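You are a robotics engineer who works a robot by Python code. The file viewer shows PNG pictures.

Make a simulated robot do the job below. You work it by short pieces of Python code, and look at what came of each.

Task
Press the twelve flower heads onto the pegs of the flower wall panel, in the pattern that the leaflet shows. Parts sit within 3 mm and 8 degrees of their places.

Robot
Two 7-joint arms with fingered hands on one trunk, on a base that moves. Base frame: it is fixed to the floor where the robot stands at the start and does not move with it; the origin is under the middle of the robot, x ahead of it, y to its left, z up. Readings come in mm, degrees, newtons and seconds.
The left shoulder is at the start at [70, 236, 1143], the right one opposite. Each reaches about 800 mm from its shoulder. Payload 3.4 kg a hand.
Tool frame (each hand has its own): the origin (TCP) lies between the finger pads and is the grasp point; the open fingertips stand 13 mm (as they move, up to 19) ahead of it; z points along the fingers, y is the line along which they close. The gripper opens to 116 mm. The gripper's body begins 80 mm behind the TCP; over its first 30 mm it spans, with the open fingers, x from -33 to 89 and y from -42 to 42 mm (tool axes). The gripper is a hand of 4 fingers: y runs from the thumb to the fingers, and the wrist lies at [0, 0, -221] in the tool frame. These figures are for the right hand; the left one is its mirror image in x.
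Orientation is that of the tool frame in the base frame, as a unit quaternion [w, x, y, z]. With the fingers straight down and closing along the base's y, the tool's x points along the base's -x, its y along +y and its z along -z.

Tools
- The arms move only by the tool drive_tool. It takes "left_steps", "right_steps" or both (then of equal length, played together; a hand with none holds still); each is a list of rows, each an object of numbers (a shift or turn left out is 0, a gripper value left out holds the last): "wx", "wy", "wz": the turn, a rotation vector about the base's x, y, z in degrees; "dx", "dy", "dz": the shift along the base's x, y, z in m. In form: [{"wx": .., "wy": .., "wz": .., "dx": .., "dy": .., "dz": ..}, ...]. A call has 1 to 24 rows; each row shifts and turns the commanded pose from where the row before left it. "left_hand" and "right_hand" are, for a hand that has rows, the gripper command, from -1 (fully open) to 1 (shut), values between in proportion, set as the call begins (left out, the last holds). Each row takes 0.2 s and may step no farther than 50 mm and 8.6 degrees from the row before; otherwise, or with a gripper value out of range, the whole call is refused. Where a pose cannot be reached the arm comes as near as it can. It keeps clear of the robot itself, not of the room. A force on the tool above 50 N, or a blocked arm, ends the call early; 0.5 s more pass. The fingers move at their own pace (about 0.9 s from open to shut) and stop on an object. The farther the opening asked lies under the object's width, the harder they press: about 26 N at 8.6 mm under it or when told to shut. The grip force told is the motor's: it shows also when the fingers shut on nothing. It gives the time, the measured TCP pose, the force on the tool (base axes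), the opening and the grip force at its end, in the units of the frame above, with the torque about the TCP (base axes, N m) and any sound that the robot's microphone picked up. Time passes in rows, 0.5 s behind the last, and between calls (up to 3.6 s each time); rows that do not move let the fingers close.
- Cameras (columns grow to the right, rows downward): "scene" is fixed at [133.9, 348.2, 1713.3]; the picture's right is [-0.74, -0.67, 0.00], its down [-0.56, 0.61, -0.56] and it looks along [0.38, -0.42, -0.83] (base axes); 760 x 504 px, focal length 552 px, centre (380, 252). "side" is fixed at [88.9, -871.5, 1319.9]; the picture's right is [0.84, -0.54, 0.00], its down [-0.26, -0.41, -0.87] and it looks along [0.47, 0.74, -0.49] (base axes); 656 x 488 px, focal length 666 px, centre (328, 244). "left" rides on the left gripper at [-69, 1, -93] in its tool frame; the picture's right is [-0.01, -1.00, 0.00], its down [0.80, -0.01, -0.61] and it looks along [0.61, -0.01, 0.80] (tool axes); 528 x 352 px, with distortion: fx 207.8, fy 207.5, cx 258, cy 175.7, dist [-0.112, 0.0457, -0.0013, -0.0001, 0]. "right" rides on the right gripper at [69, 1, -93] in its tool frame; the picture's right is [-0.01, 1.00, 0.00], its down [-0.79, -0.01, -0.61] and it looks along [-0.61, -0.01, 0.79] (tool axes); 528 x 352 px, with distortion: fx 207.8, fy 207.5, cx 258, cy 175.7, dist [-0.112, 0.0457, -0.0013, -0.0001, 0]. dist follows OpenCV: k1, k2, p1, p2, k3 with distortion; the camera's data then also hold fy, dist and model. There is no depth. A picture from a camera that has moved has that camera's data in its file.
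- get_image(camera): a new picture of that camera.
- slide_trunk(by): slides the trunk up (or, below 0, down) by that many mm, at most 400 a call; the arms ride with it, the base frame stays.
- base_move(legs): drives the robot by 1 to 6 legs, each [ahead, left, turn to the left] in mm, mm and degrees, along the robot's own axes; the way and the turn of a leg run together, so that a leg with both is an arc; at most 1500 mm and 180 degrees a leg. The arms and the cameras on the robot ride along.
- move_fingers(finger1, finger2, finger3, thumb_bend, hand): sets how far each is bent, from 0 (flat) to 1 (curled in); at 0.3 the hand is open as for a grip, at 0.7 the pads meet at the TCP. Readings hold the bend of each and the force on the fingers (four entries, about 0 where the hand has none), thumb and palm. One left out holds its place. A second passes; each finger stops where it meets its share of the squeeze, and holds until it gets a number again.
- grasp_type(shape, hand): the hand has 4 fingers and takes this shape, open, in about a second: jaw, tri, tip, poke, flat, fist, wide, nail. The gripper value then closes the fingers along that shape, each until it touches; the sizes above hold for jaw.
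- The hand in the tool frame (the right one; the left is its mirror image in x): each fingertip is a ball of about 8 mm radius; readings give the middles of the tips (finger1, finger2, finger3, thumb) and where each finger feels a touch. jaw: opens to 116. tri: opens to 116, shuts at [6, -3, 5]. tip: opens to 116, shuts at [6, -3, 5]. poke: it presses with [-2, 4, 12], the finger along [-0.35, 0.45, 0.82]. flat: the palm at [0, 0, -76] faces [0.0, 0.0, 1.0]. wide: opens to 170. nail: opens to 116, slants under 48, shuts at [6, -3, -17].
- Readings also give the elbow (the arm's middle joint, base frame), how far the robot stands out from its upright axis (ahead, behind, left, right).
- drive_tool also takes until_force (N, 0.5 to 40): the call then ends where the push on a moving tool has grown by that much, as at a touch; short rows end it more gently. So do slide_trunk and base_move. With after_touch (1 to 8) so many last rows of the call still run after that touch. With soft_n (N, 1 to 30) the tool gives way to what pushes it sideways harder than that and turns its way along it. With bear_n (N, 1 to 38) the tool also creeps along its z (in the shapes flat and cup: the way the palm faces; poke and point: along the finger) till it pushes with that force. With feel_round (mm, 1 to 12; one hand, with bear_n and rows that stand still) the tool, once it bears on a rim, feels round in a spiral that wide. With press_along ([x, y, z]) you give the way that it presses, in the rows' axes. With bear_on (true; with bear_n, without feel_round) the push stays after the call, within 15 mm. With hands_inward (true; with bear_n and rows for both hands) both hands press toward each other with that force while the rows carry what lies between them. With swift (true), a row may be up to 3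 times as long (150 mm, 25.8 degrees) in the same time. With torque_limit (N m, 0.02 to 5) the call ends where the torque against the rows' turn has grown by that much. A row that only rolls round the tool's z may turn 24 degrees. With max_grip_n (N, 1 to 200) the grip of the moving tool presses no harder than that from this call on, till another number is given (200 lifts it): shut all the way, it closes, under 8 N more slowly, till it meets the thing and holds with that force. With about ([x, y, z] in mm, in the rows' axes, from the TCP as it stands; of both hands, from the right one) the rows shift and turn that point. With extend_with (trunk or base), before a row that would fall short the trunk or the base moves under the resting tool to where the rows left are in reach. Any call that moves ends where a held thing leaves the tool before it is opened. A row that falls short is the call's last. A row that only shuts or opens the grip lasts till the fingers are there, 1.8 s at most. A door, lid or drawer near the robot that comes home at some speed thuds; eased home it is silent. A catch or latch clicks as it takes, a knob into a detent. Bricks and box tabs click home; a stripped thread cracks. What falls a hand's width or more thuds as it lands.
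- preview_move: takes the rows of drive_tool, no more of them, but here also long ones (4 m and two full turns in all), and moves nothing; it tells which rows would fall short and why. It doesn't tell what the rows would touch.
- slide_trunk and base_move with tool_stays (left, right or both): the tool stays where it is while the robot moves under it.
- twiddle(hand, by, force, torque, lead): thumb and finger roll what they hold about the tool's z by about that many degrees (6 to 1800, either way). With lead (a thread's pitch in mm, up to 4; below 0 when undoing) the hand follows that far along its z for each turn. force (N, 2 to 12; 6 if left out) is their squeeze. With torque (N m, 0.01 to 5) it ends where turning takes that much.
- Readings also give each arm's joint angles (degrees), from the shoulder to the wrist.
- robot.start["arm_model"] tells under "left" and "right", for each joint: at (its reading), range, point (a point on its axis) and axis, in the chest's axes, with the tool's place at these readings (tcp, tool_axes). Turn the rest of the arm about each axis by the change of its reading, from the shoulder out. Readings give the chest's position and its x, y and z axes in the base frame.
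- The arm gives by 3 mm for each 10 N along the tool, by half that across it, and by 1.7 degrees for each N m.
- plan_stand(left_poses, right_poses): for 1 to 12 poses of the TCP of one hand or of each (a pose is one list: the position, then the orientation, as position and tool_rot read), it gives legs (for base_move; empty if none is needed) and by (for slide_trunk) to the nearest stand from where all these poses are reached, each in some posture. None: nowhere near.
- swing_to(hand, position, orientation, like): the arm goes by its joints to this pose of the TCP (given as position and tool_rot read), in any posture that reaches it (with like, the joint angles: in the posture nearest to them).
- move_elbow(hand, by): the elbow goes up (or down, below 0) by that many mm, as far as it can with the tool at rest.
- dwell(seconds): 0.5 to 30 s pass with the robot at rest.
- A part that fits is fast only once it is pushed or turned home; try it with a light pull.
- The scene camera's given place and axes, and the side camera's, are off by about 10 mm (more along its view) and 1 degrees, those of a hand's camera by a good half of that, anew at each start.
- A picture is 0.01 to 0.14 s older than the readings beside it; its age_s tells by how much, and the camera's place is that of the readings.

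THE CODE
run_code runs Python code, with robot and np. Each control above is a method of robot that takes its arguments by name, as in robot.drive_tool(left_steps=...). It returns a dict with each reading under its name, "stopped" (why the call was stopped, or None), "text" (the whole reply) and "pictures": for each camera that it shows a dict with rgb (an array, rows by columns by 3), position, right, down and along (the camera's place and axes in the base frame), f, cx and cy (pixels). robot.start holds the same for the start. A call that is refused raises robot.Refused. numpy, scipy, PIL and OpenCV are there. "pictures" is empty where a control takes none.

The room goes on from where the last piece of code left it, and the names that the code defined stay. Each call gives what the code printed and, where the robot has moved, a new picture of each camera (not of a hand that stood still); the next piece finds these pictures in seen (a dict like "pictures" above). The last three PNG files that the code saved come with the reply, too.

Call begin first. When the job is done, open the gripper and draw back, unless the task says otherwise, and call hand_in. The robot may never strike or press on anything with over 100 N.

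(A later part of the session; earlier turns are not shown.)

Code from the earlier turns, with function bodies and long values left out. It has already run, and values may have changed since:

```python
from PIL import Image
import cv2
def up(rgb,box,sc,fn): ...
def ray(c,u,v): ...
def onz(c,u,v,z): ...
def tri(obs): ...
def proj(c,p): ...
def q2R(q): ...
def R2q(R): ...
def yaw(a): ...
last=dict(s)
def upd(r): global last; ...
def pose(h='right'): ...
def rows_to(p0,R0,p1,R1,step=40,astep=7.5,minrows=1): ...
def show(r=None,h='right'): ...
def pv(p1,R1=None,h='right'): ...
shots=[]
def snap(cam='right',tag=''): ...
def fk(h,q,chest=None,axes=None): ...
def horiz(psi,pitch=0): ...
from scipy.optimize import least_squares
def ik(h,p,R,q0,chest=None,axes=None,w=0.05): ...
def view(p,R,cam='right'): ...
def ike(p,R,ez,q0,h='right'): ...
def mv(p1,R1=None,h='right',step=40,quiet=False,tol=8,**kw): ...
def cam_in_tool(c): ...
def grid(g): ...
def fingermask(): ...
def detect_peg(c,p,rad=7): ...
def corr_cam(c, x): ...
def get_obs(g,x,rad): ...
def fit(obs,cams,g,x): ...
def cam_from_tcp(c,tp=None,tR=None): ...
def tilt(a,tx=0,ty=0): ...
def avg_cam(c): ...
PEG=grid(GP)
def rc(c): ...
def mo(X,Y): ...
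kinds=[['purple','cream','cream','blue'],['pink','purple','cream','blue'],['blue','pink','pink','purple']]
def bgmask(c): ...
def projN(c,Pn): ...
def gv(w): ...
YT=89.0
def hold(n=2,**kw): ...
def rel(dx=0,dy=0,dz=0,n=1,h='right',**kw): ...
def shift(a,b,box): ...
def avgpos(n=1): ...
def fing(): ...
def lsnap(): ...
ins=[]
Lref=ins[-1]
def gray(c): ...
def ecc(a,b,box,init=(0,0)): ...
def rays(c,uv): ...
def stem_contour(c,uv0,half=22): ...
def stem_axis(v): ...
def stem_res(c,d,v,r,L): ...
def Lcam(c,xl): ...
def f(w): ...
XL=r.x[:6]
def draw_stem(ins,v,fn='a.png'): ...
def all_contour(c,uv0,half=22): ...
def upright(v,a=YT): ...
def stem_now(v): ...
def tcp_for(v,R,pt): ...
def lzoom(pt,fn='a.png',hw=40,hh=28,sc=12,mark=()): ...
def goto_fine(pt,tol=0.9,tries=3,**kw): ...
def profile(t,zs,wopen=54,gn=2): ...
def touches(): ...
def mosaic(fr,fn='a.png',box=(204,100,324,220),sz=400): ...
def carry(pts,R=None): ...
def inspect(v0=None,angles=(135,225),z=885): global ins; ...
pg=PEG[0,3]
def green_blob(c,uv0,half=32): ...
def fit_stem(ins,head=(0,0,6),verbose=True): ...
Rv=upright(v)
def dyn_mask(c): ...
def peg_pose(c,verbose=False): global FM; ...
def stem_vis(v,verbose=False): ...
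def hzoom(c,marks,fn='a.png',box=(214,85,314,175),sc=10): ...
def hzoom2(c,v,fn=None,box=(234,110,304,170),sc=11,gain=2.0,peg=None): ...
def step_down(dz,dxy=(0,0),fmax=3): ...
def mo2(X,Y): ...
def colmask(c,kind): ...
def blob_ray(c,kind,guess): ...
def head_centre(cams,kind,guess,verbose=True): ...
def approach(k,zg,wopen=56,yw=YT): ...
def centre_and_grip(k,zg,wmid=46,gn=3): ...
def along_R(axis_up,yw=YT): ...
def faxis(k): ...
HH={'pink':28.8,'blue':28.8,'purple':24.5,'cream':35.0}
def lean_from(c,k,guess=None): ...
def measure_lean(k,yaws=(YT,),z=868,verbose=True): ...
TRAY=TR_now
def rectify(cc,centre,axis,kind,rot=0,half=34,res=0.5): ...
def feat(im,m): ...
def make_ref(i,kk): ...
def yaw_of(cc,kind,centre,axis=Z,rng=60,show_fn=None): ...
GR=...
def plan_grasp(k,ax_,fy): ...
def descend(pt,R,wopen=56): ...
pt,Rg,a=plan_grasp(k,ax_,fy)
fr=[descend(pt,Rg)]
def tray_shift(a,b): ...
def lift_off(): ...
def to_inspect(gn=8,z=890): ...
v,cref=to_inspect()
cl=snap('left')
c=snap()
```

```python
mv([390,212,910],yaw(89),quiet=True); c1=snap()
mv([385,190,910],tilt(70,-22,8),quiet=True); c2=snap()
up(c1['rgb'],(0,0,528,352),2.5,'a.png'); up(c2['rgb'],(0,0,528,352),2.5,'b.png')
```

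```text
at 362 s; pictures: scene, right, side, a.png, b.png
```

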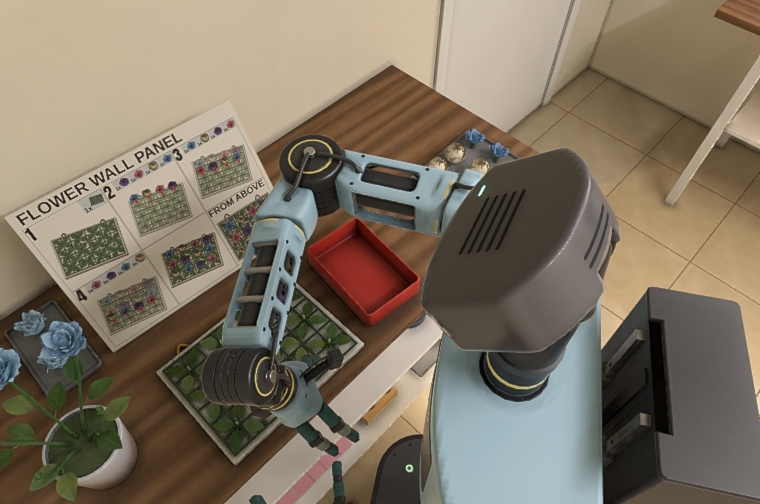

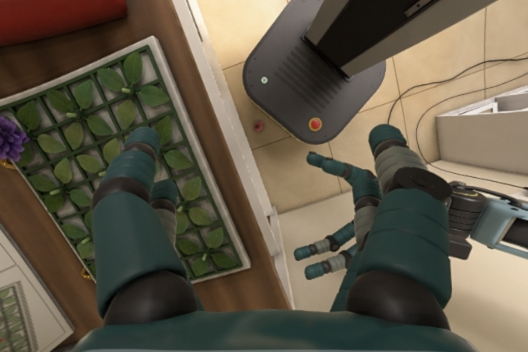

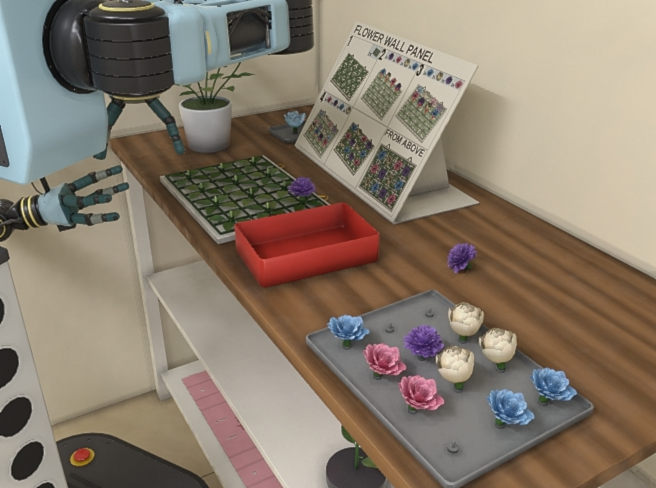

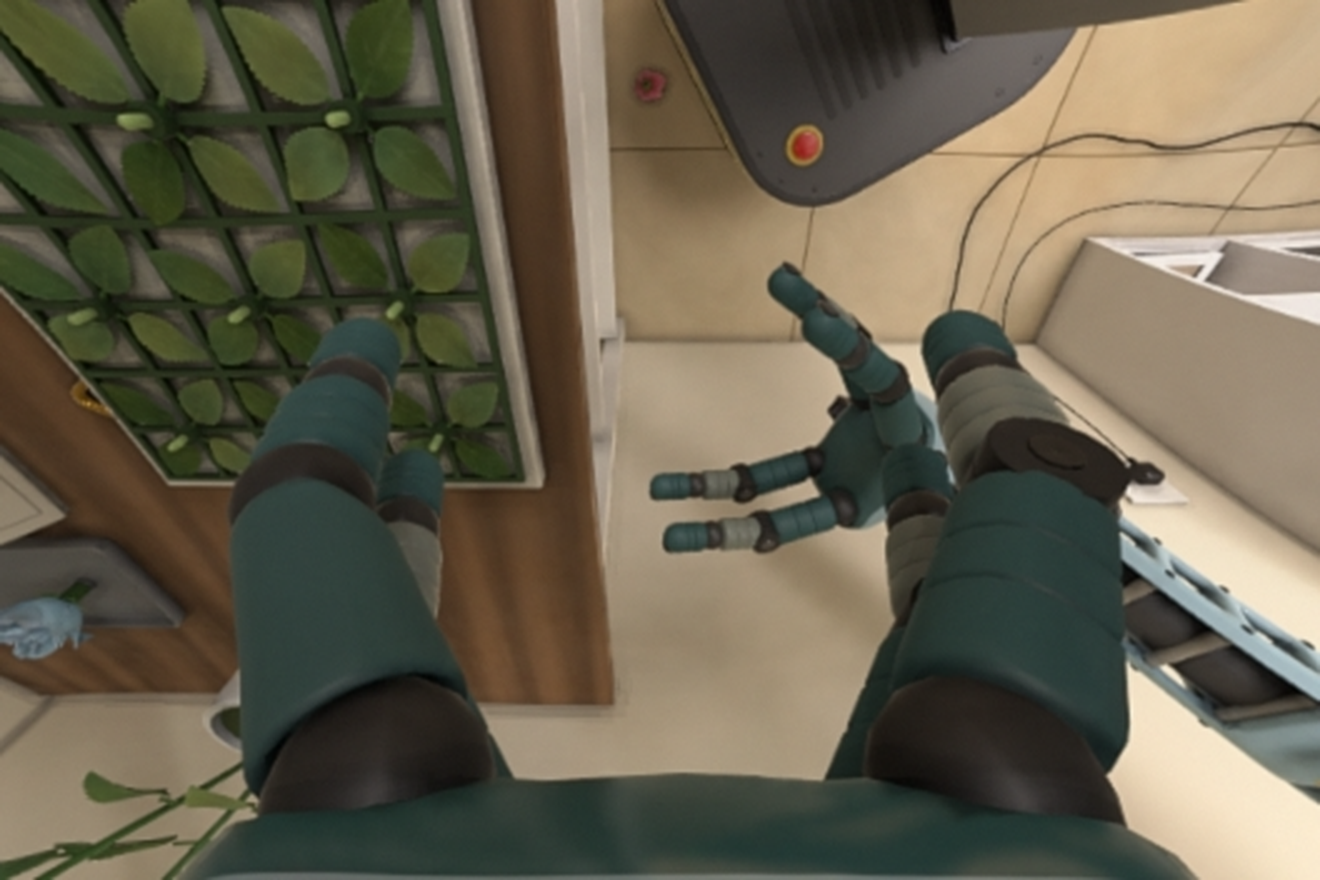

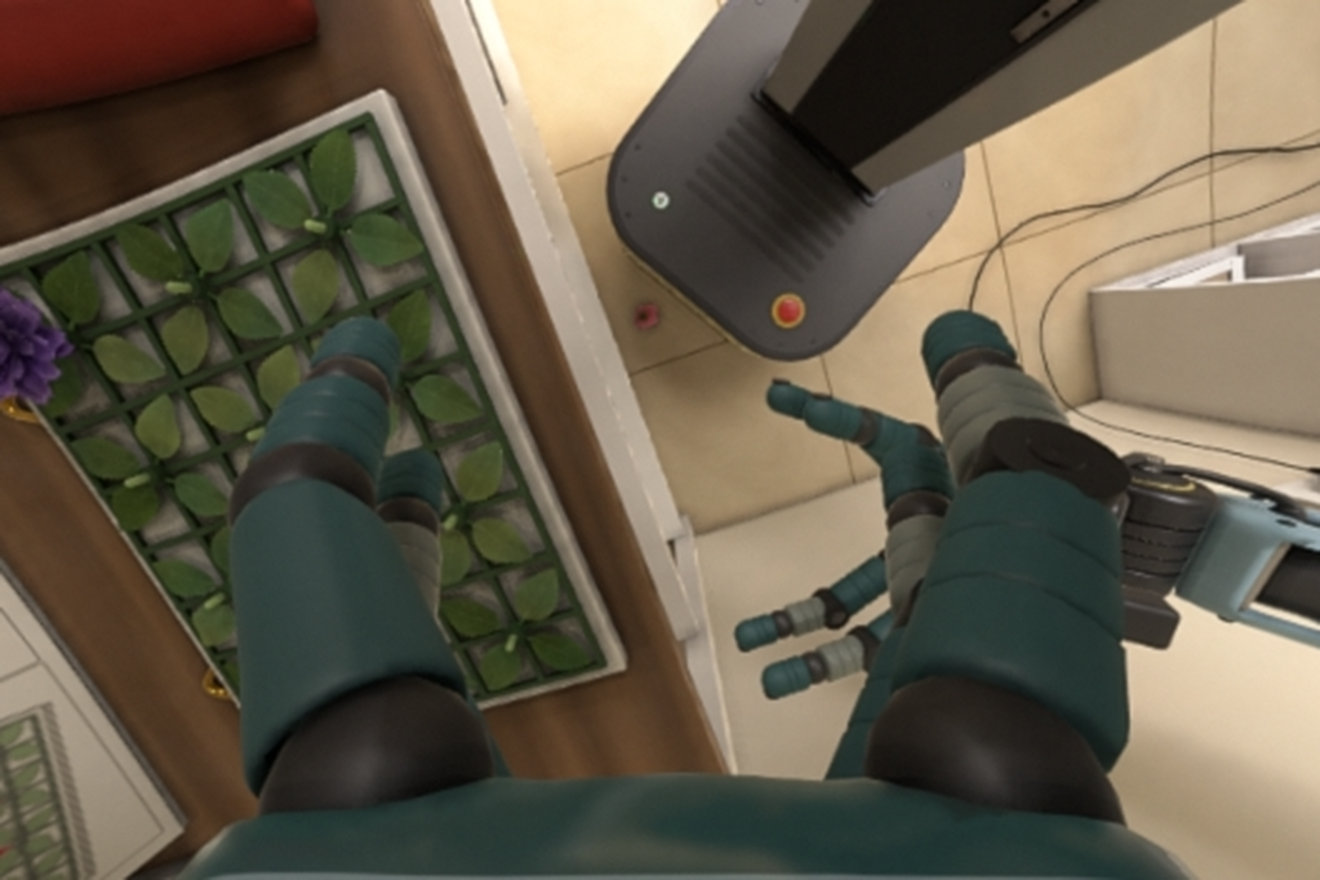

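```python
FLOOR=onz(rc(c1),650/2.5,86/2.5,22); print(FLOOR,onz(rc(c2),647/2.5,316/2.5,22))
mv([480,150,915],yaw(YT),quiet=True); carry([[610,-50,910],[615,-230,910]]); hold(1,right_hand=gv(58),max_grip_n=3)
for kd in('pink','blue'): GR[kd].update(h=31.5,extra=[-4,-4.5])
INS=np.array([500,100,915.])
def look(k):
    kind=kinds[k[0]][k[1]]; t=TRAY[k]
    mv([t[0],t[1],890],yaw(YT),quiet=True,right_hand=gv(58),max_grip_n=3)
    out,fr=measure_lean(k,(YT,),z=872)
    ax_=out[0]; cc=rc(fr[0]); a=plan_grasp(k,ax_,0)[2]
    fy=yaw_of(cc,kind,t+ax_*HH[kind],a,show_fn='c.png'); print('yaw',fy)
    return ax_,fy[0]+1
k=(2,1); ax_,fy=look(k)
pt,Rg,a=plan_grasp(k,ax_,fy)
fr=[descend(pt,Rg)]
hold(1,right_hand=1,max_grip_n=3); fing(); touches(); fr.append(snap())
mosaic(fr,sz=500)
```

```text
[394.8 182.8  22. ] [392.2 182.2  22. ]
clock: 371.3
left_position: [353.1, 288.7, 799.8]
left_tool_rot: [0.758, 0.137, 0.616, -0.167]
left_force: [0.0, -0.1, -0.2]
left_ft_torque: [0.02, 0.02, -0.01]
left_width: 116.2
left_grip_force: 0.0
left_shape: jaw
left_bend: [0.3, 0.3, 0.3, 0.3]
left_finger forces: [0.0, 0.0, 0.0, 0.0, 0.0, 0.0]
left_fingertips: [[-19.9, 65.7, 5.3], [18.8, 66.6, 5.6], [18.8, -66.4, 4.9], [-20.0, -65.8, 4.6]]
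left_joint angles: [-9.4, 54.6, -59.1, 104.5, -154.1, -49.5, -94.8]
left_elbow: [-44.0, 483.2, 960.9]
right_position: [517.5, -337.3, 896.6]
right_tool_rot: [0.001, -0.701, 0.714, 0.0]
right_force: [0.2, 0.4, -0.3]
right_ft_torque: [0.02, 0.04, 0.0]
right_width: 57.4
right_grip_force: 0.0
right_shape: jaw
right_bend: [0.5, 0.5, 0.5, 0.5]
right_finger forces: [0.0, 0.1, 0.0, 0.0, 0.0, 0.0]
right_fingertips: [[19.6, 36.4, 5.1], [-19.1, 36.8, 4.7], [-18.6, -37.2, 4.4], [19.1, -36.5, 4.8]]
right_joint angles: [71.6, 146.5, -90.1, 126.0, -83.4, 72.6, 9.7]
right_elbow: [222.8, -349.9, 1204.8]
right hand out of reach, approached as far as the arm can: row 5 (row 5: joint 2 at its end (1 is at the shoulder); short by 20.0 mm and 0.0 degrees)
right joints allow a turn about the tool's z of: [160.0, -180.0]
trunk travel left (down, up): [-645.0, 295.0]
robot x, y, heading: [125.7, 73.4, 30.2]
stands out: [373.0, 263.0, 519.0, 631.0]
chest position: [131.4, 68.9, 1138.7]
chest axes: [[0.8646, 0.5025, 0.0], [-0.5025, 0.8646, 0.0006], [0.0003, -0.0005, 1.0]]
Traceback (most recent call last):
  File "code69", line 13, in <module>
    k=(2,1); ax_,fy=look(k)
                    ~~~~^^^
  File "code69", line 8, in look
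    mv([t[0],t[1],890],yaw(YT),quiet=True,right_hand=gv(58),max_grip_n=3)
    ~~^^^^^^^^^^^^^^^^^^^^^^^^^^^^^^^^^^^^^^^^^^^^^^^^^^^^^^^^^^^^^^^^^^^
  File "code19", line 14, in mv
    print(r['text']); raise RuntimeError('move short %.1f'%err)
                      ^^^^^^^^^^^^^^^^^^^^^^^^^^^^^^^^^^^^^^^^^
RuntimeError: move short 55.9
at 371 s; pictures: scene, right, side
```

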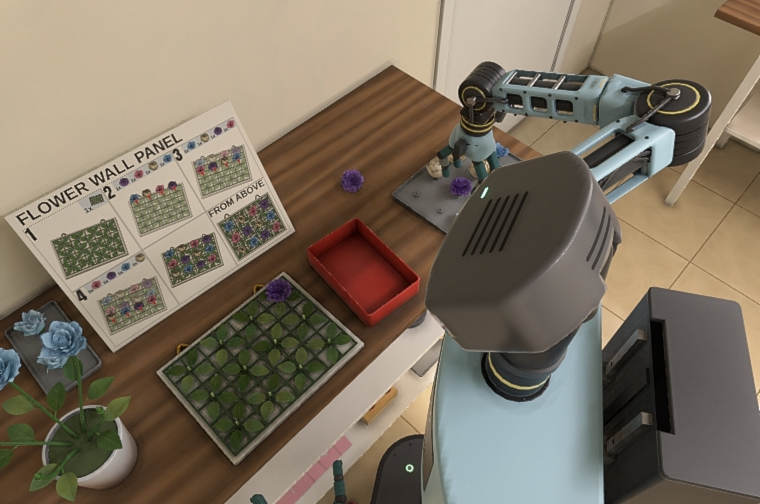

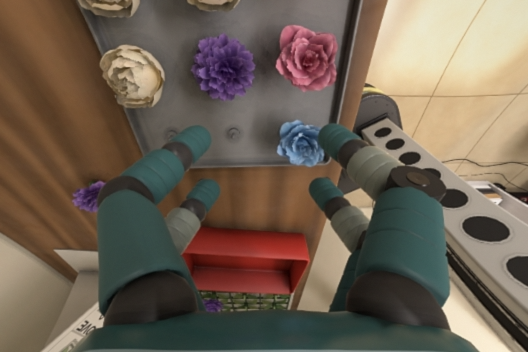

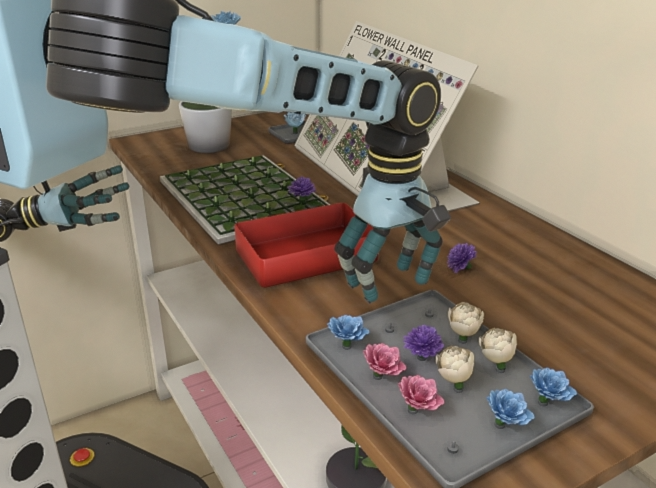

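```python
for p,R in (([478,-376,872],yaw(YT)),([480,-386,818],along_R(np.array([0.03,-0.25,0.968]))),([478,-307,872],yaw(YT)),([478,-307,818],yaw(YT)),([478,-446,872],yaw(YT))):
    for ez in (1220,1280,1330):
        q,e,el=ike(np.array(p,float),R,ez,last['right_joint angles']); print(p,ez,q,round(e,1),el)
```

```text
[478, -376, 872] 1220 [ 18.1 144.  -90.4 118.9 -37.1  32.8 -26. ] 14.6 [ 344.2 -291.  1333.4]
[478, -376, 872] 1280 [ 16.3 144.  -90.2 118.9 -34.2  31.9 -28.4] 14.5 [ 349.7 -287.9 1335.4]
[478, -376, 872] 1330 [ 15.  144.  -90.  118.9 -32.1  31.3 -30.1] 14.5 [ 353.5 -285.6 1336.6]
[480, -386, 818] 1220 [  61.8  138.8 -108.1  104.3  -58.2   56.7  -22.4] 0.0 [ 261.1 -358.6 1220. ]
[480, -386, 818] 1280 [  28.7  132.4 -101.6  104.3  -23.8   41.9  -44.4] 0.0 [ 345.8 -332.9 1280. ]
[480, -386, 818] 1330 [  2.8 130.1 -93.8 104.3   8.1  39.7 -68.2] 0.1 [ 413.3 -301.6 1293.2]
[478, -307, 872] 1220 [ 52.1 144.  -90.4 132.2 -80.7  56.6  15.9] 19.1 [ 259.9 -340.1 1264.3]
[478, -307, 872] 1280 [ 50.3 144.  -89.9 132.2 -79.7  55.2  15.6] 19.1 [ 263.5 -338.  1269.5]
[478, -307, 872] 1330 [ 48.9 144.  -89.5 132.2 -79.   54.1  15.3] 19.1 [ 266.5 -336.3 1273.6]
[478, -307, 818] 1220 [  64.6  143.9 -105.3  132.5  -94.9   54.    18.5] 0.0 [ 236.7 -353.1 1220. ]
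[478, -307, 818] 1280 [ 41.7 140.3 -97.3 132.5 -85.5  37.2  18.6] 0.0 [ 292.9 -335.6 1280. ]
[478, -307, 818] 1330 [  6.6 140.1 -83.4 132.5 -52.7  13.8  -1.7] 0.0 [ 389.7 -280.  1330. ]
[478, -446, 872] 1220 [ 40.2 144.  -98.8 107.1 -52.9  45.9 -24.7] 1.0 [ 282.3 -326.7 1292.6]
[478, -446, 872] 1280 [ 38.5 144.  -98.7 107.3 -51.2  44.7 -25.7] 0.2 [ 286.3 -324.4 1296.5]
[478, -446, 872] 1330 [ 11.6 141.2 -96.2 107.4 -14.1  33.9 -51.9] 0.0 [ 367.7 -288.5 1330. ]
at 371 s; pictures: none, as the robot has not moved
```

```python
Lb=snap('left'); LC0=Lcam(Lref,XL)
LC={k:np.array(LC0[k]) for k in('position','right','down','along')}
def Lcam(c,xl=None):
    d=dict(c); d.update(c.get('LC',LC)); return d
# 3D points for background features of the reference picture
lp=np.array([[931.8,349.1,1033.6],[890.1,-64.2,1033.],[780.6,366.7,781],[750,-47.6,781]]); lc_=lp.mean(0); ln=np.linalg.svd(lp-lc_)[2][2]
def feats(c):
    cc=Lcam(c); G=cv2.cvtColor(c['rgb'],cv2.COLOR_RGB2GRAY); out=[]
    for box,typ,n in (((145,8,290,78),'leaf',25),((168,120,370,152),'panel',40),((420,10,520,75),'far',8),((250,165,350,222),'under',8)):
        m=np.zeros_like(G); m[box[1]:box[3],box[0]:box[2]]=255
        for uv in cv2.goodFeaturesToTrack(G,n,0.02,6,mask=m)[:,0]:
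            o,d=ray(cc,*uv)
            p=o+d*((lc_-o)@ln)/(d@ln) if typ=='leaf' else o+d*(795-o[2])/d[2] if typ=='panel' else o+d*(1700 if typ=='far' else 700)
            out.append((uv,p))
    return out
LF=feats(Lref)
def relocate_left(verbose=True):
    global LC
    c=snap('left'); A=cv2.cvtColor(Lref['rgb'],cv2.COLOR_RGB2GRAY).astype('f'); B=gray(c)
    nrm=lambda I:np.clip(128+45*(I-cv2.GaussianBlur(I,(0,0),4))/(np.sqrt(cv2.GaussianBlur((I-cv2.GaussianBlur(I,(0,0),4))**2,(0,0),6))+4),0,255).astype('uint8')
    p0=np.array([f_[0] for f_ in LF],'f'); P3=np.array([f_[1] for f_ in LF])
    p1,st,_=cv2.calcOpticalFlowPyrLK(nrm(A),nrm(B),p0.reshape(-1,1,2),None,winSize=(13,13),maxLevel=2); p1=p1[:,0]; ok=st[:,0]>0
    def f(w):
        u,v_=projN(corr_cam(LC0,w),P3[ok]); return np.r_[u-p1[ok,0],v_-p1[ok,1],w[:3]*0.03]
    r=least_squares(f,np.zeros(6),loss='cauchy',f_scale=0.2); d=corr_cam(LC0,r.x)
    LC={k:np.array(d[k]) for k in('position','right','down','along')}
    if verbose: print('left cam',np.round(r.x,2).tolist(),'median res',round(float(np.median(np.abs(r.fun))),2),ok.sum())
relocate_left()
upd(robot.slide_trunk(by=70,tool_stays='left')); show(h='left'); show(); print(last['chest position'])
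hold(2); relocate_left()
for p,R in (([478,-376,872],yaw(YT)),([478,-307,872],yaw(YT)),([640,290,835],yaw(YT)),([640,290,835],tilt(YT,-8,8))):
    for ez in (1150,1280,1330):
        q,e,el=ike(np.array(p,float),R,ez,last['right_joint angles']); print(p,ez,q,round(e,1),el)
```

```text
left cam [1.55, -0.25, 0.34, -0.03, -0.03, 0.08] median res 0.04 80
left t 373.3 p [353.  289.8 798.5] rot [ -22.  -100.   -18.1] F [-0.5, -0.8, 0.4] T [0.02, -0.01, -0.03] w 116.2 g 0.0 stop None
right t 373.3 p [ 517.2 -336.5  965.9] rot [ 0.  -0.1 88.9] F [-0.4, -0.2, -0.1] T [0.02, 0.02, 0.03] w 57.4 g 0.0 stop None
[131.8, 70.1, 1206.7]
left cam [1.59, 0.27, 0.41, -0.05, -0.04, 0.07] median res 0.04 80
[478, -376, 872] 1150 [  70.8  144.  -109.9  118.4  -90.3   55.6    2.8] 1.1 [ 228.9 -355.5 1265.4]
[478, -376, 872] 1280 [  66.2  143.  -109.2  118.6  -87.9   51.9    2.7] 0.0 [ 237.9 -354.4 1280. ]
[478, -376, 872] 1330 [  46.5  138.4 -104.5  118.6  -75.5   37.5   -0.3] 0.0 [ 288.4 -343.9 1330. ]
[478, -307, 872] 1150 [  73.5  144.  -110.6  131.  -100.1   58.8   18.5] 1.1 [ 226.5 -356.8 1255.6]
[478, -307, 872] 1280 [  66.   142.2 -108.4  131.1  -97.4   52.8   19.4] 0.0 [ 241.8 -355.5 1280. ]
[478, -307, 872] 1330 [  46.8  138.3 -101.3  131.1  -90.2   38.8   20.7] 0.0 [ 289.3 -344.  1330. ]
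[640, 290, 835] 1150 [  79.1   11.2 -102.3   57.8  -91.5   72.2   79.1] 0.0 [ 552.2   13.4 1150. ]
[640, 290, 835] 1280 [  98.2   -1.3 -144.    57.9  -46.5   52.9   70.8] 0.2 [ 532.8   58.5 1223.9]
[640, 290, 835] 1330 [  98.3   -1.2 -144.    58.   -46.5   52.8   70.9] 0.4 [ 532.8   58.4 1224.2]
[640, 290, 835] 1150 [  81.    -7.5 -123.7   24.7  -60.3   79.7   60.2] 0.0 [ 504.7   84.5 1150. ]
[640, 290, 835] 1280 [  85.7  -10.  -144.    27.5  -38.8   75.1   58.1] 1.2 [ 503.8   89.4 1164.7]
[640, 290, 835] 1330 [  86.1   -9.8 -144.    28.4  -38.8   74.7   58.4] 1.7 [ 504.9   88.7 1166.5]
at 374 s; pictures: scene, right, side
```

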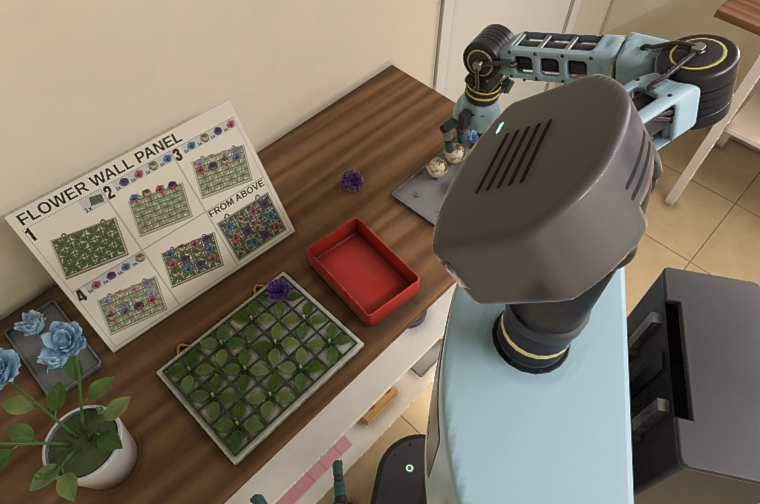

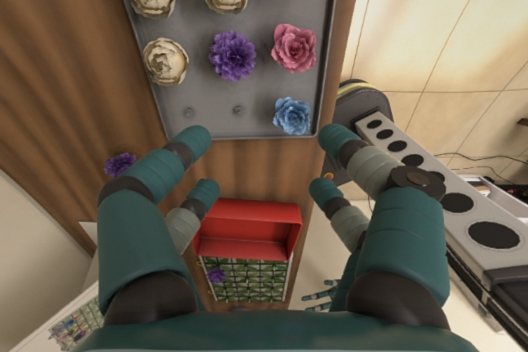

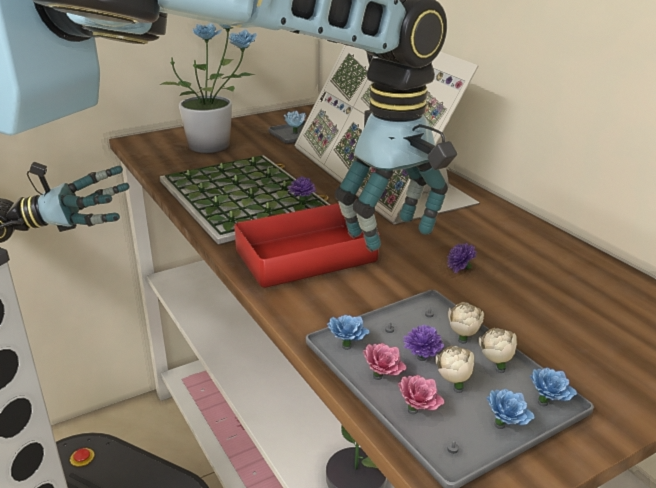

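```python
def nrm(I):
    D=I-cv2.GaussianBlur(I,(0,0),4); return np.clip(128+45*D/(np.sqrt(cv2.GaussianBlur(D*D,(0,0),6))+4),0,255).astype('uint8')
def locate_left(c,verbose=True):
    global LC
    p0=np.array([f_[0] for f_ in LF],'f'); P3=np.array([f_[1] for f_ in LF])
    p1,st,_=cv2.calcOpticalFlowPyrLK(nrm(gray(Lref)),nrm(gray(c)),p0.reshape(-1,1,2),None,winSize=(13,13),maxLevel=1); p1=p1[:,0]; ok=st[:,0]>0
    def f(w):
        u,v_=projN(corr_cam(LC0,w),P3[ok]); return np.r_[u-p1[ok,0],v_-p1[ok,1],w[:3]*0.03]
    r=least_squares(f,np.zeros(6),loss='soft_l1',f_scale=0.2); r=least_squares(f,r.x,loss='cauchy',f_scale=0.12); d=corr_cam(LC0,r.x)
    LC={k:np.array(d[k]) for k in('position','right','down','along')}; c['LC']=LC
    if verbose: print('  left cam',np.round(r.x,2).tolist(),'med',round(float(np.median(np.abs(r.fun))),2))
def look(k):
    kind=kinds[k[0]][k[1]]; t=TRAY[k]
    mv([max(t[0],515),t[1],885],yaw(YT),quiet=True,right_hand=gv(58),max_grip_n=3)
    mv([max(t[0],490),t[1],870],yaw(YT),quiet=True); hold(1); c=snap()
    ax_,req=lean_from(c,k); print('  lean',np.degrees(np.arctan(ax_[:2]/ax_[2])),'req',round(req,1))
    cc=rc(c); a=plan_grasp(k,ax_,0)[2]
    fy=yaw_of(cc,kind,t+ax_*HH[kind],a,show_fn='c.png'); print('  yaw',fy)
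    return ax_,fy[0]+1
k=(2,1); ax_,fy=look(k)
pt,Rg,a=plan_grasp(k,ax_,fy)
fr=[descend(pt,Rg)]
hold(1,right_hand=1,max_grip_n=3); fing(); touches(); fr.append(snap())
mosaic(fr,sz=500)
```

```text
lean [  7.7 -11.8] req 24.0
  yaw (1.0, 0.946, array([ 1., -1.]))
grasp err [-0.1  0.   0.2]
w 33.0 g 2.9 ff [2.4, 3.2, 1.9, 0.1, 4.2, 0.0] tips [[18.8, 23.3, 5.1], [-19.5, 23.8, 4.2], [-19.1, -22.9, 5.7], [19.8, -25.8, 4.3]] F [0.5, -0.3, 0.2] T [0.0, -0.01, 0.03]
     touch-tip [[-4.1, -4.4, -0.8], [3.5, -3.8, -4.0], [4.8, 4.4, -2.1], [-3.8, 5.7, 0.4]]
at 381 s; pictures: scene, right, side, c.png, a.png
```

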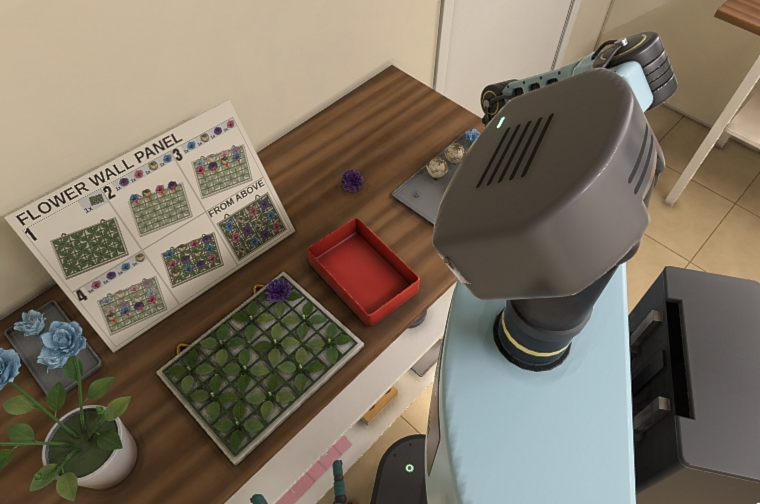

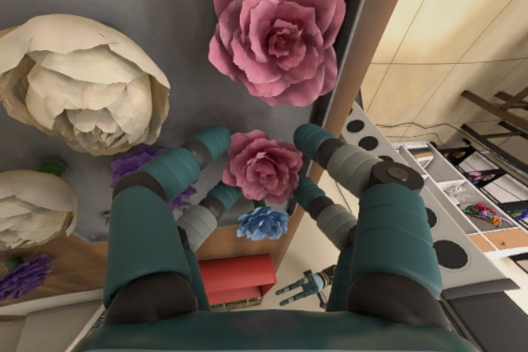

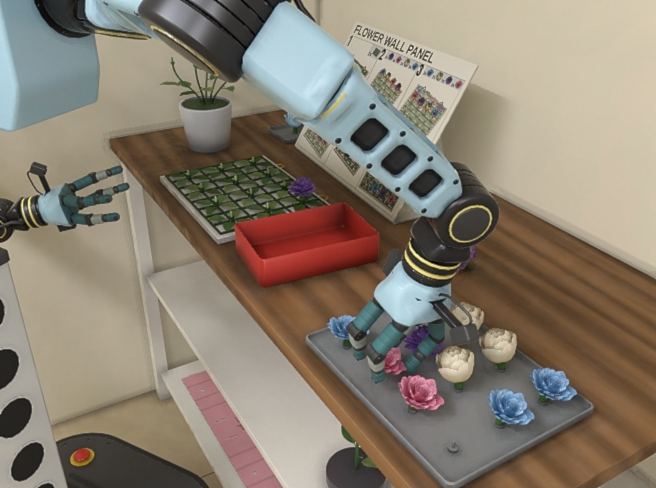

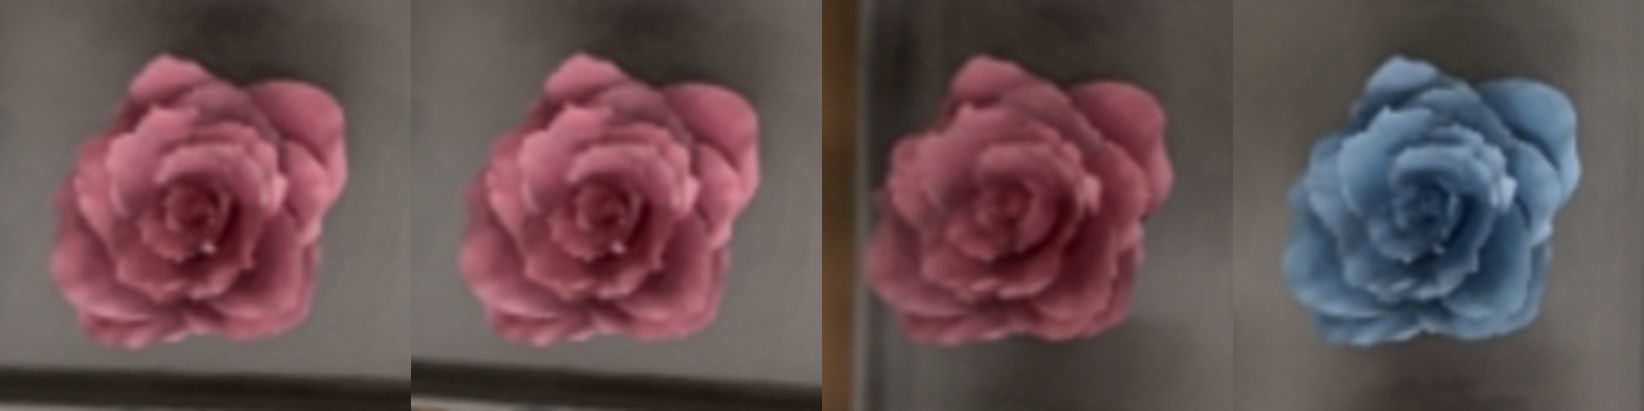

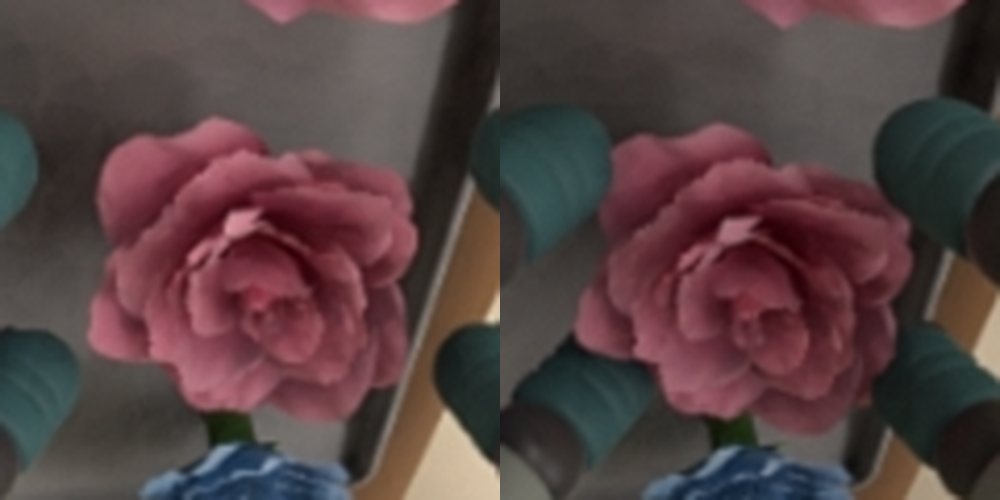

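```python
def inhand(a,b,box=(232,135,296,192)):
    try:
        A=nrm(gray(a)).astype('f'); B=nrm(gray(b)).astype('f')
        Tm=A[box[1]:box[3],box[0]:box[2]]; S_=B[box[1]-10:box[3]+10,box[0]-10:box[2]+10]
        up_=lambda I:cv2.resize(I,None,fx=4,fy=4,interpolation=cv2.INTER_CUBIC)
        Rm=cv2.matchTemplate(up_(S_),up_(Tm),cv2.TM_CCOEFF_NORMED); j,i=np.unravel_index(Rm.argmax(),Rm.shape)
        return np.array([i/4-10,j/4-10]),round(float(Rm.max()),2)
    except Exception as e: return np.array([99,99.]),0
def lift_off():
    s0=snap('side')
    for dz in (5,8):
        rel(0,0,dz,n=2); s1=snap('side')
        try: sh=tray_shift(s0,s1)
        except Exception: sh=(np.zeros(2),np.zeros(2))
        if max(np.abs(sh[0]).max(),np.abs(sh[1]).max())>0.7: print(sh); raise RuntimeError('tray moves')
def path(wps,step=45,**kw):
    p,R=pose(); rows=[]
    for p1,R1 in wps:
        rows+=rows_to(p,R,p1,R1,step,8); p,R=np.array(p1,float),R1
    for i in range(0,len(rows),24):
        upd(robot.drive_tool(right_steps=rows[i:i+24],**kw))
        if last['stopped']: print(last['text'][-500:]); raise RuntimeError('stopped')
    if np.linalg.norm(pose()[0]-p)>8: print(last['text'][-700:]); raise RuntimeError('short')
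def to_inspect(cg,head=(0,0,6)):
    global ins
    p,R=pose()
    path([([p[0]+5,p[1],p[2]+25],R),([max(p[0],540),p[1],905],yaw(YT)),([615,-230,915],yaw(YT+20)),([600,-50,915],yaw(YT+55)),(INS,yaw(YT+80))])
    ins=[lsnap()]; c1=shots[-2]; print('  in hand',inhand(cg,c1),last['right_finger forces'])
    path([(INS,yaw(YT))]); ins.append(lsnap()); c2=shots[-2]; print('  in hand',inhand(cg,c2),last['right_finger forces']); touches()
    for c in ins: locate_left(c)
    v=fit_stem(ins,head); draw_stem(ins,v,'a.png'); return v,c2
cg=fr[-1]
lift_off()
v,cref=to_inspect(cg)
mosaic([cg,cref],'b.png',sz=400)
```

```text
in hand (array([0. , 0.8]), 0.77) [3.0, 2.7, 2.6, 0.1, 3.6, 0.0]
  in hand (array([0. , 0.8]), 0.79) [2.9, 2.7, 2.6, 0.0, 3.4, 0.0]
     touch-tip [[-6.1, -2.5, -1.1], [2.9, -3.6, -5.4], [4.0, 3.7, -0.8], [-3.0, 5.3, 1.4]]
  left cam [0.7, -0.01, 0.25, -0.05, -0.02, 0.02] med 0.03
  left cam [0.71, -0.03, 0.28, -0.05, -0.02, 0.02] med 0.03
stem [-3.81, -0.33, 30.31, -1.0, 0.53] r 4.84 rms 0.12 n [48, 48] off [-0.  -0.   0.6  0.  -0.  -0.6]
at 390 s; pictures: scene, right, side, a.png, b.png
```

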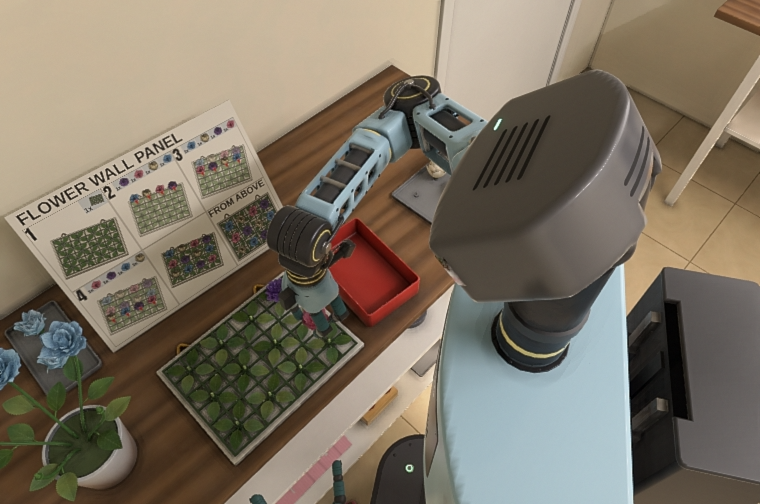

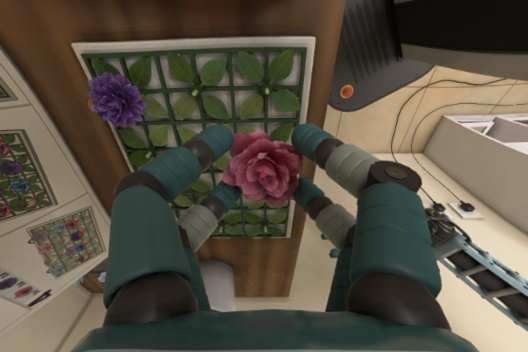

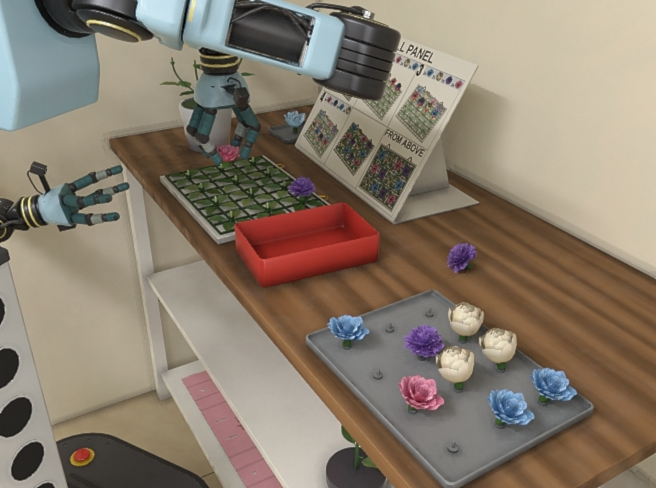

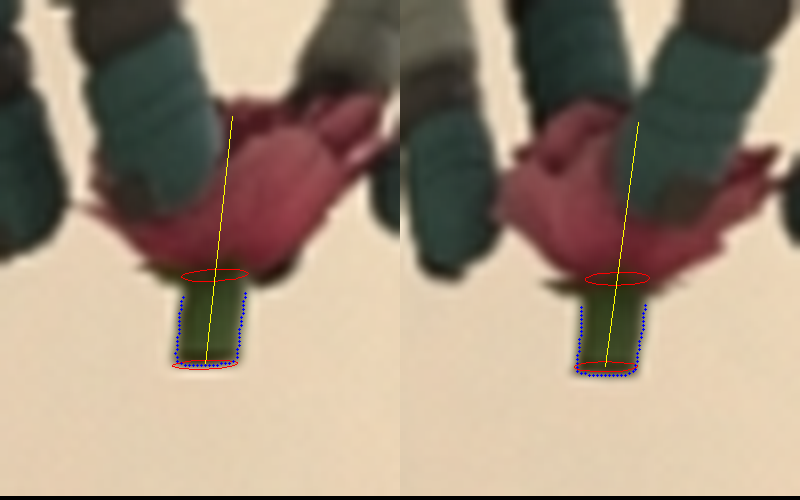

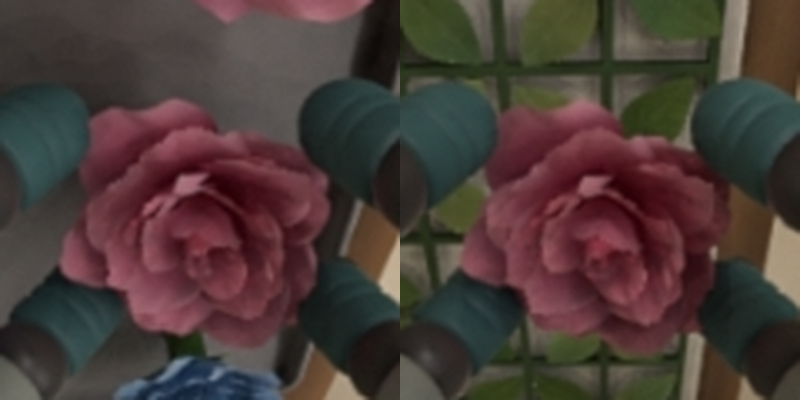

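```python
def hover(v,key,yw=YT,ztop=880):
    global pg,Rv
    pg=PEG[key]; Rv=upright(v,yw)
    path([(tcp_for(v,Rv,[pg[0],pg[1],ztop]),Rv),(tcp_for(v,Rv,[pg[0],pg[1],835]),Rv)],step=30)
    c,sp=stem_vis(v); rel(*(pg+[0,0,13]-sp),n=2)
    c,sp=stem_vis(v,True); print('hover',sp-pg)
    for it in range(3):
        e=(pg-sp)[:2]
        if np.linalg.norm(e)<0.6 and sp[2]-pg[2]<10: break
        rel(e[0]*0.8,e[1]*0.8,-min(2.5,max(0,sp[2]-pg[2]-8))); c,sp=stem_vis(v); print('     ',sp-pg)
    return c,sp
def step_down(dz,dxy=(0,0),**kw):
    rows=[dict(dx=dxy[0]/1000,dy=dxy[1]/1000,dz=-dz/1000),{},{}]
    upd(robot.drive_tool(right_steps=rows,**kw))
    c,sp=stem_vis(v); F=np.array(last.get('right_mean force',last['right_force'])); ih=inhand(cref,c)
    print('stem',np.round(sp-pg,1),'F',F,'ff',np.array(last['right_finger forces'])[[0,1,2,4]],'w',last['right_width'],'inhand',ih[0],ih[1], 'HEARD' if 'heard' in last['text'] else '')
    return c,sp,F,ih[0]
c,sp=hover(v,(0,2))
im0=lzoom(pg+[0,0,10],None,hw=30,hh=28,mark=[pg,sp])
for it in range(8):
    e=(pg-sp)[:2] if sp[2]-pg[2]>6 else np.zeros(2)
    c,sp,F,ih=step_down(1.3,e*0.6 if np.linalg.norm(e)>0.4 else (0,0))
    if F[2]>2.8 or np.linalg.norm(ih)>1.6 or sp[2]-pg[2]<1: break
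W=Image.new('RGB',(1440,672)); W.paste(im0,(0,0)); W.paste(lzoom(pg+[0,0,10],None,hw=30,hh=28,mark=[pg,sp]),(720,0)); W.save('a.png')
```

```text
pegs [(0, 0), (0, 1), (1, 3), (2, 2)] [ 0.1 -0.1  0.1  0.3 -0.  -0.3 -0.2  0.3] corr [ 0.1  0.2 -0. ]
hover [ 0.2  0.9 13.4]
      [-0.9  1.4 10.3]
      [-0.3  0.3  8.4]
stem [ 0.1 -0.   6.5] F [-0.1  0.2 -0.3] ff [2.5 2.6 2.4 3.2] w 31.0 inhand [0.  0.2] 0.93 
stem [-0.2  0.1  5.7] F [0.3 0.1 0.1] ff [2.6 2.7 3.2 3. ] w 31.2 inhand [0.2 0.5] 0.92 
stem [0.7 0.4 4.3] F [ 0.1  0.4 -0.3] ff [2.6 2.7 3.1 3.2] w 31.5 inhand [0.2 0.5] 0.92 
stem [ 0.6 -0.2  2.9] F [0.8 0.2 0.5] ff [2.2 2.6 3.2 3.7] w 31.6 inhand [0.2 0.8] 0.9 
stem [ 0.6 -0.2  2.5] F [ 1.1 -0.5  1.3] ff [2.5 2.7 3.  3.9] w 31.6 inhand [0.2 0.8] 0.9 
stem [ 0.5 -0.5  0.6] F [ 1.6 -0.4  2.3] ff [2.5 2.2 3.3 4. ] w 31.8 inhand [0.  1.2] 0.88
at 401 s; pictures: scene, right, side, a.png
```

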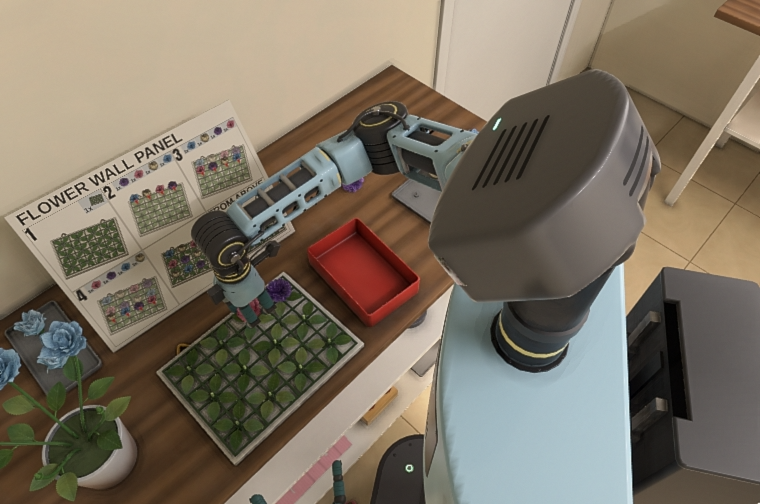

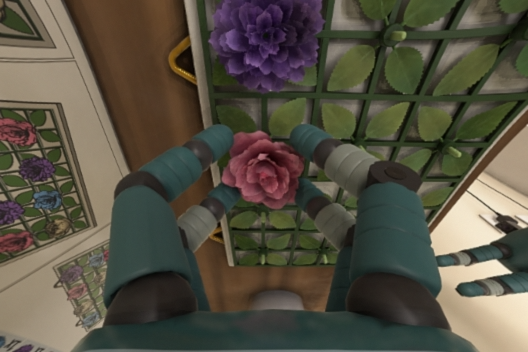

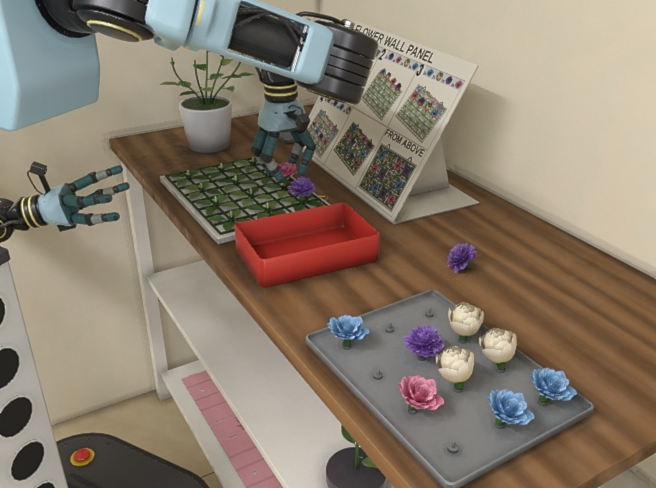

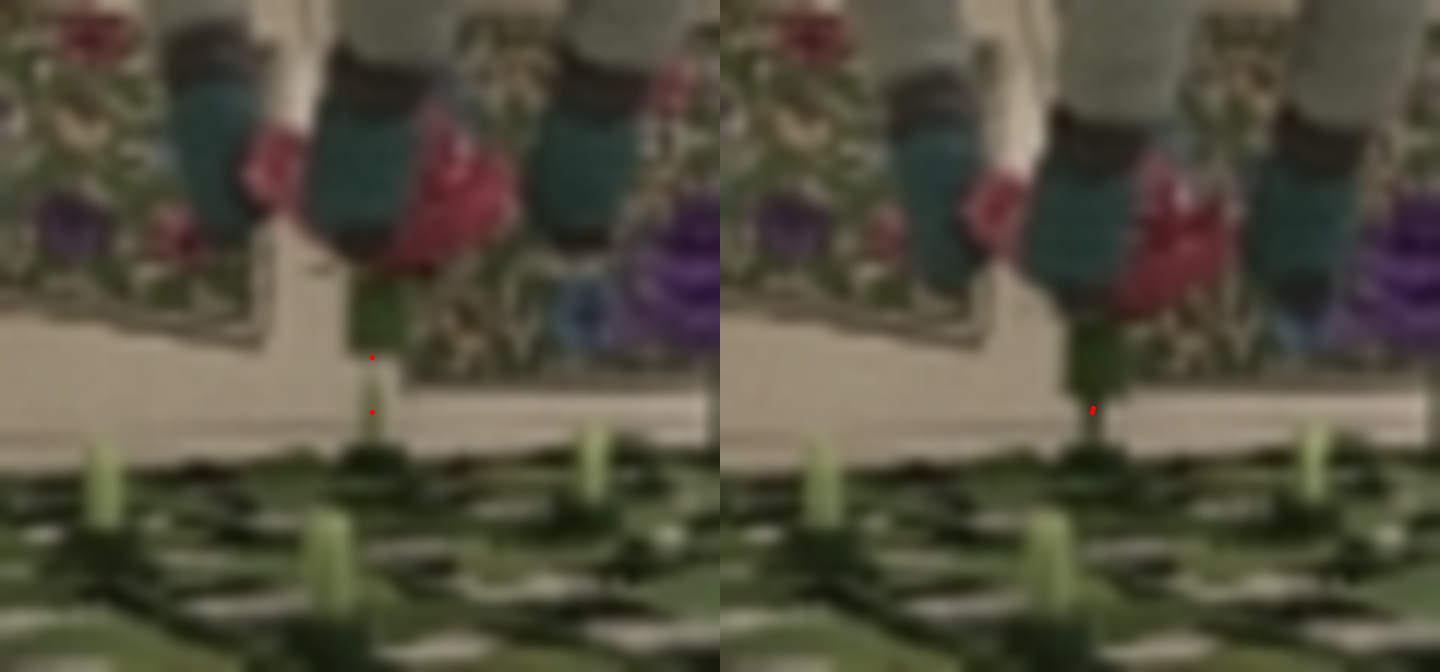

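```python
for it in range(8):
    c,sp,F,ih=step_down(1.2,np.clip(F[:2]*0.25,-0.5,0.5))
    if F[2]>8.5 or np.linalg.norm(ih)>3 or sp[2]-pg[2]<-7.5: break
lzoom(pg+[0,0,10],'a.png',hw=30,hh=28,mark=[pg,sp]); touches()
```

```text
stem [ 1.6  0.  -0.1] F [ 0.9 -1.2  3.1] ff [2.3 2.2 3.  3.6] w 31.5 inhand [0.2 1.8] 0.86 
stem [ 1.5 -0.7 -0.7] F [ 1.3 -0.5  3.1] ff [2.  2.  2.9 3.3] w 31.3 inhand [0.2 2. ] 0.84 
stem [ 2.1 -1.2 -2.6] F [ 1.5 -1.   3.5] ff [1.8 1.7 2.5 3.3] w 31.2 inhand [0.  3.2] 0.76 
     touch-tip [[-6.3, -2.8, -3.0], [3.0, -2.1, -7.8], [4.4, 5.5, -3.7], [-2.7, 6.4, 0.3]]
at 405 s; pictures: scene, right, side, a.png
```

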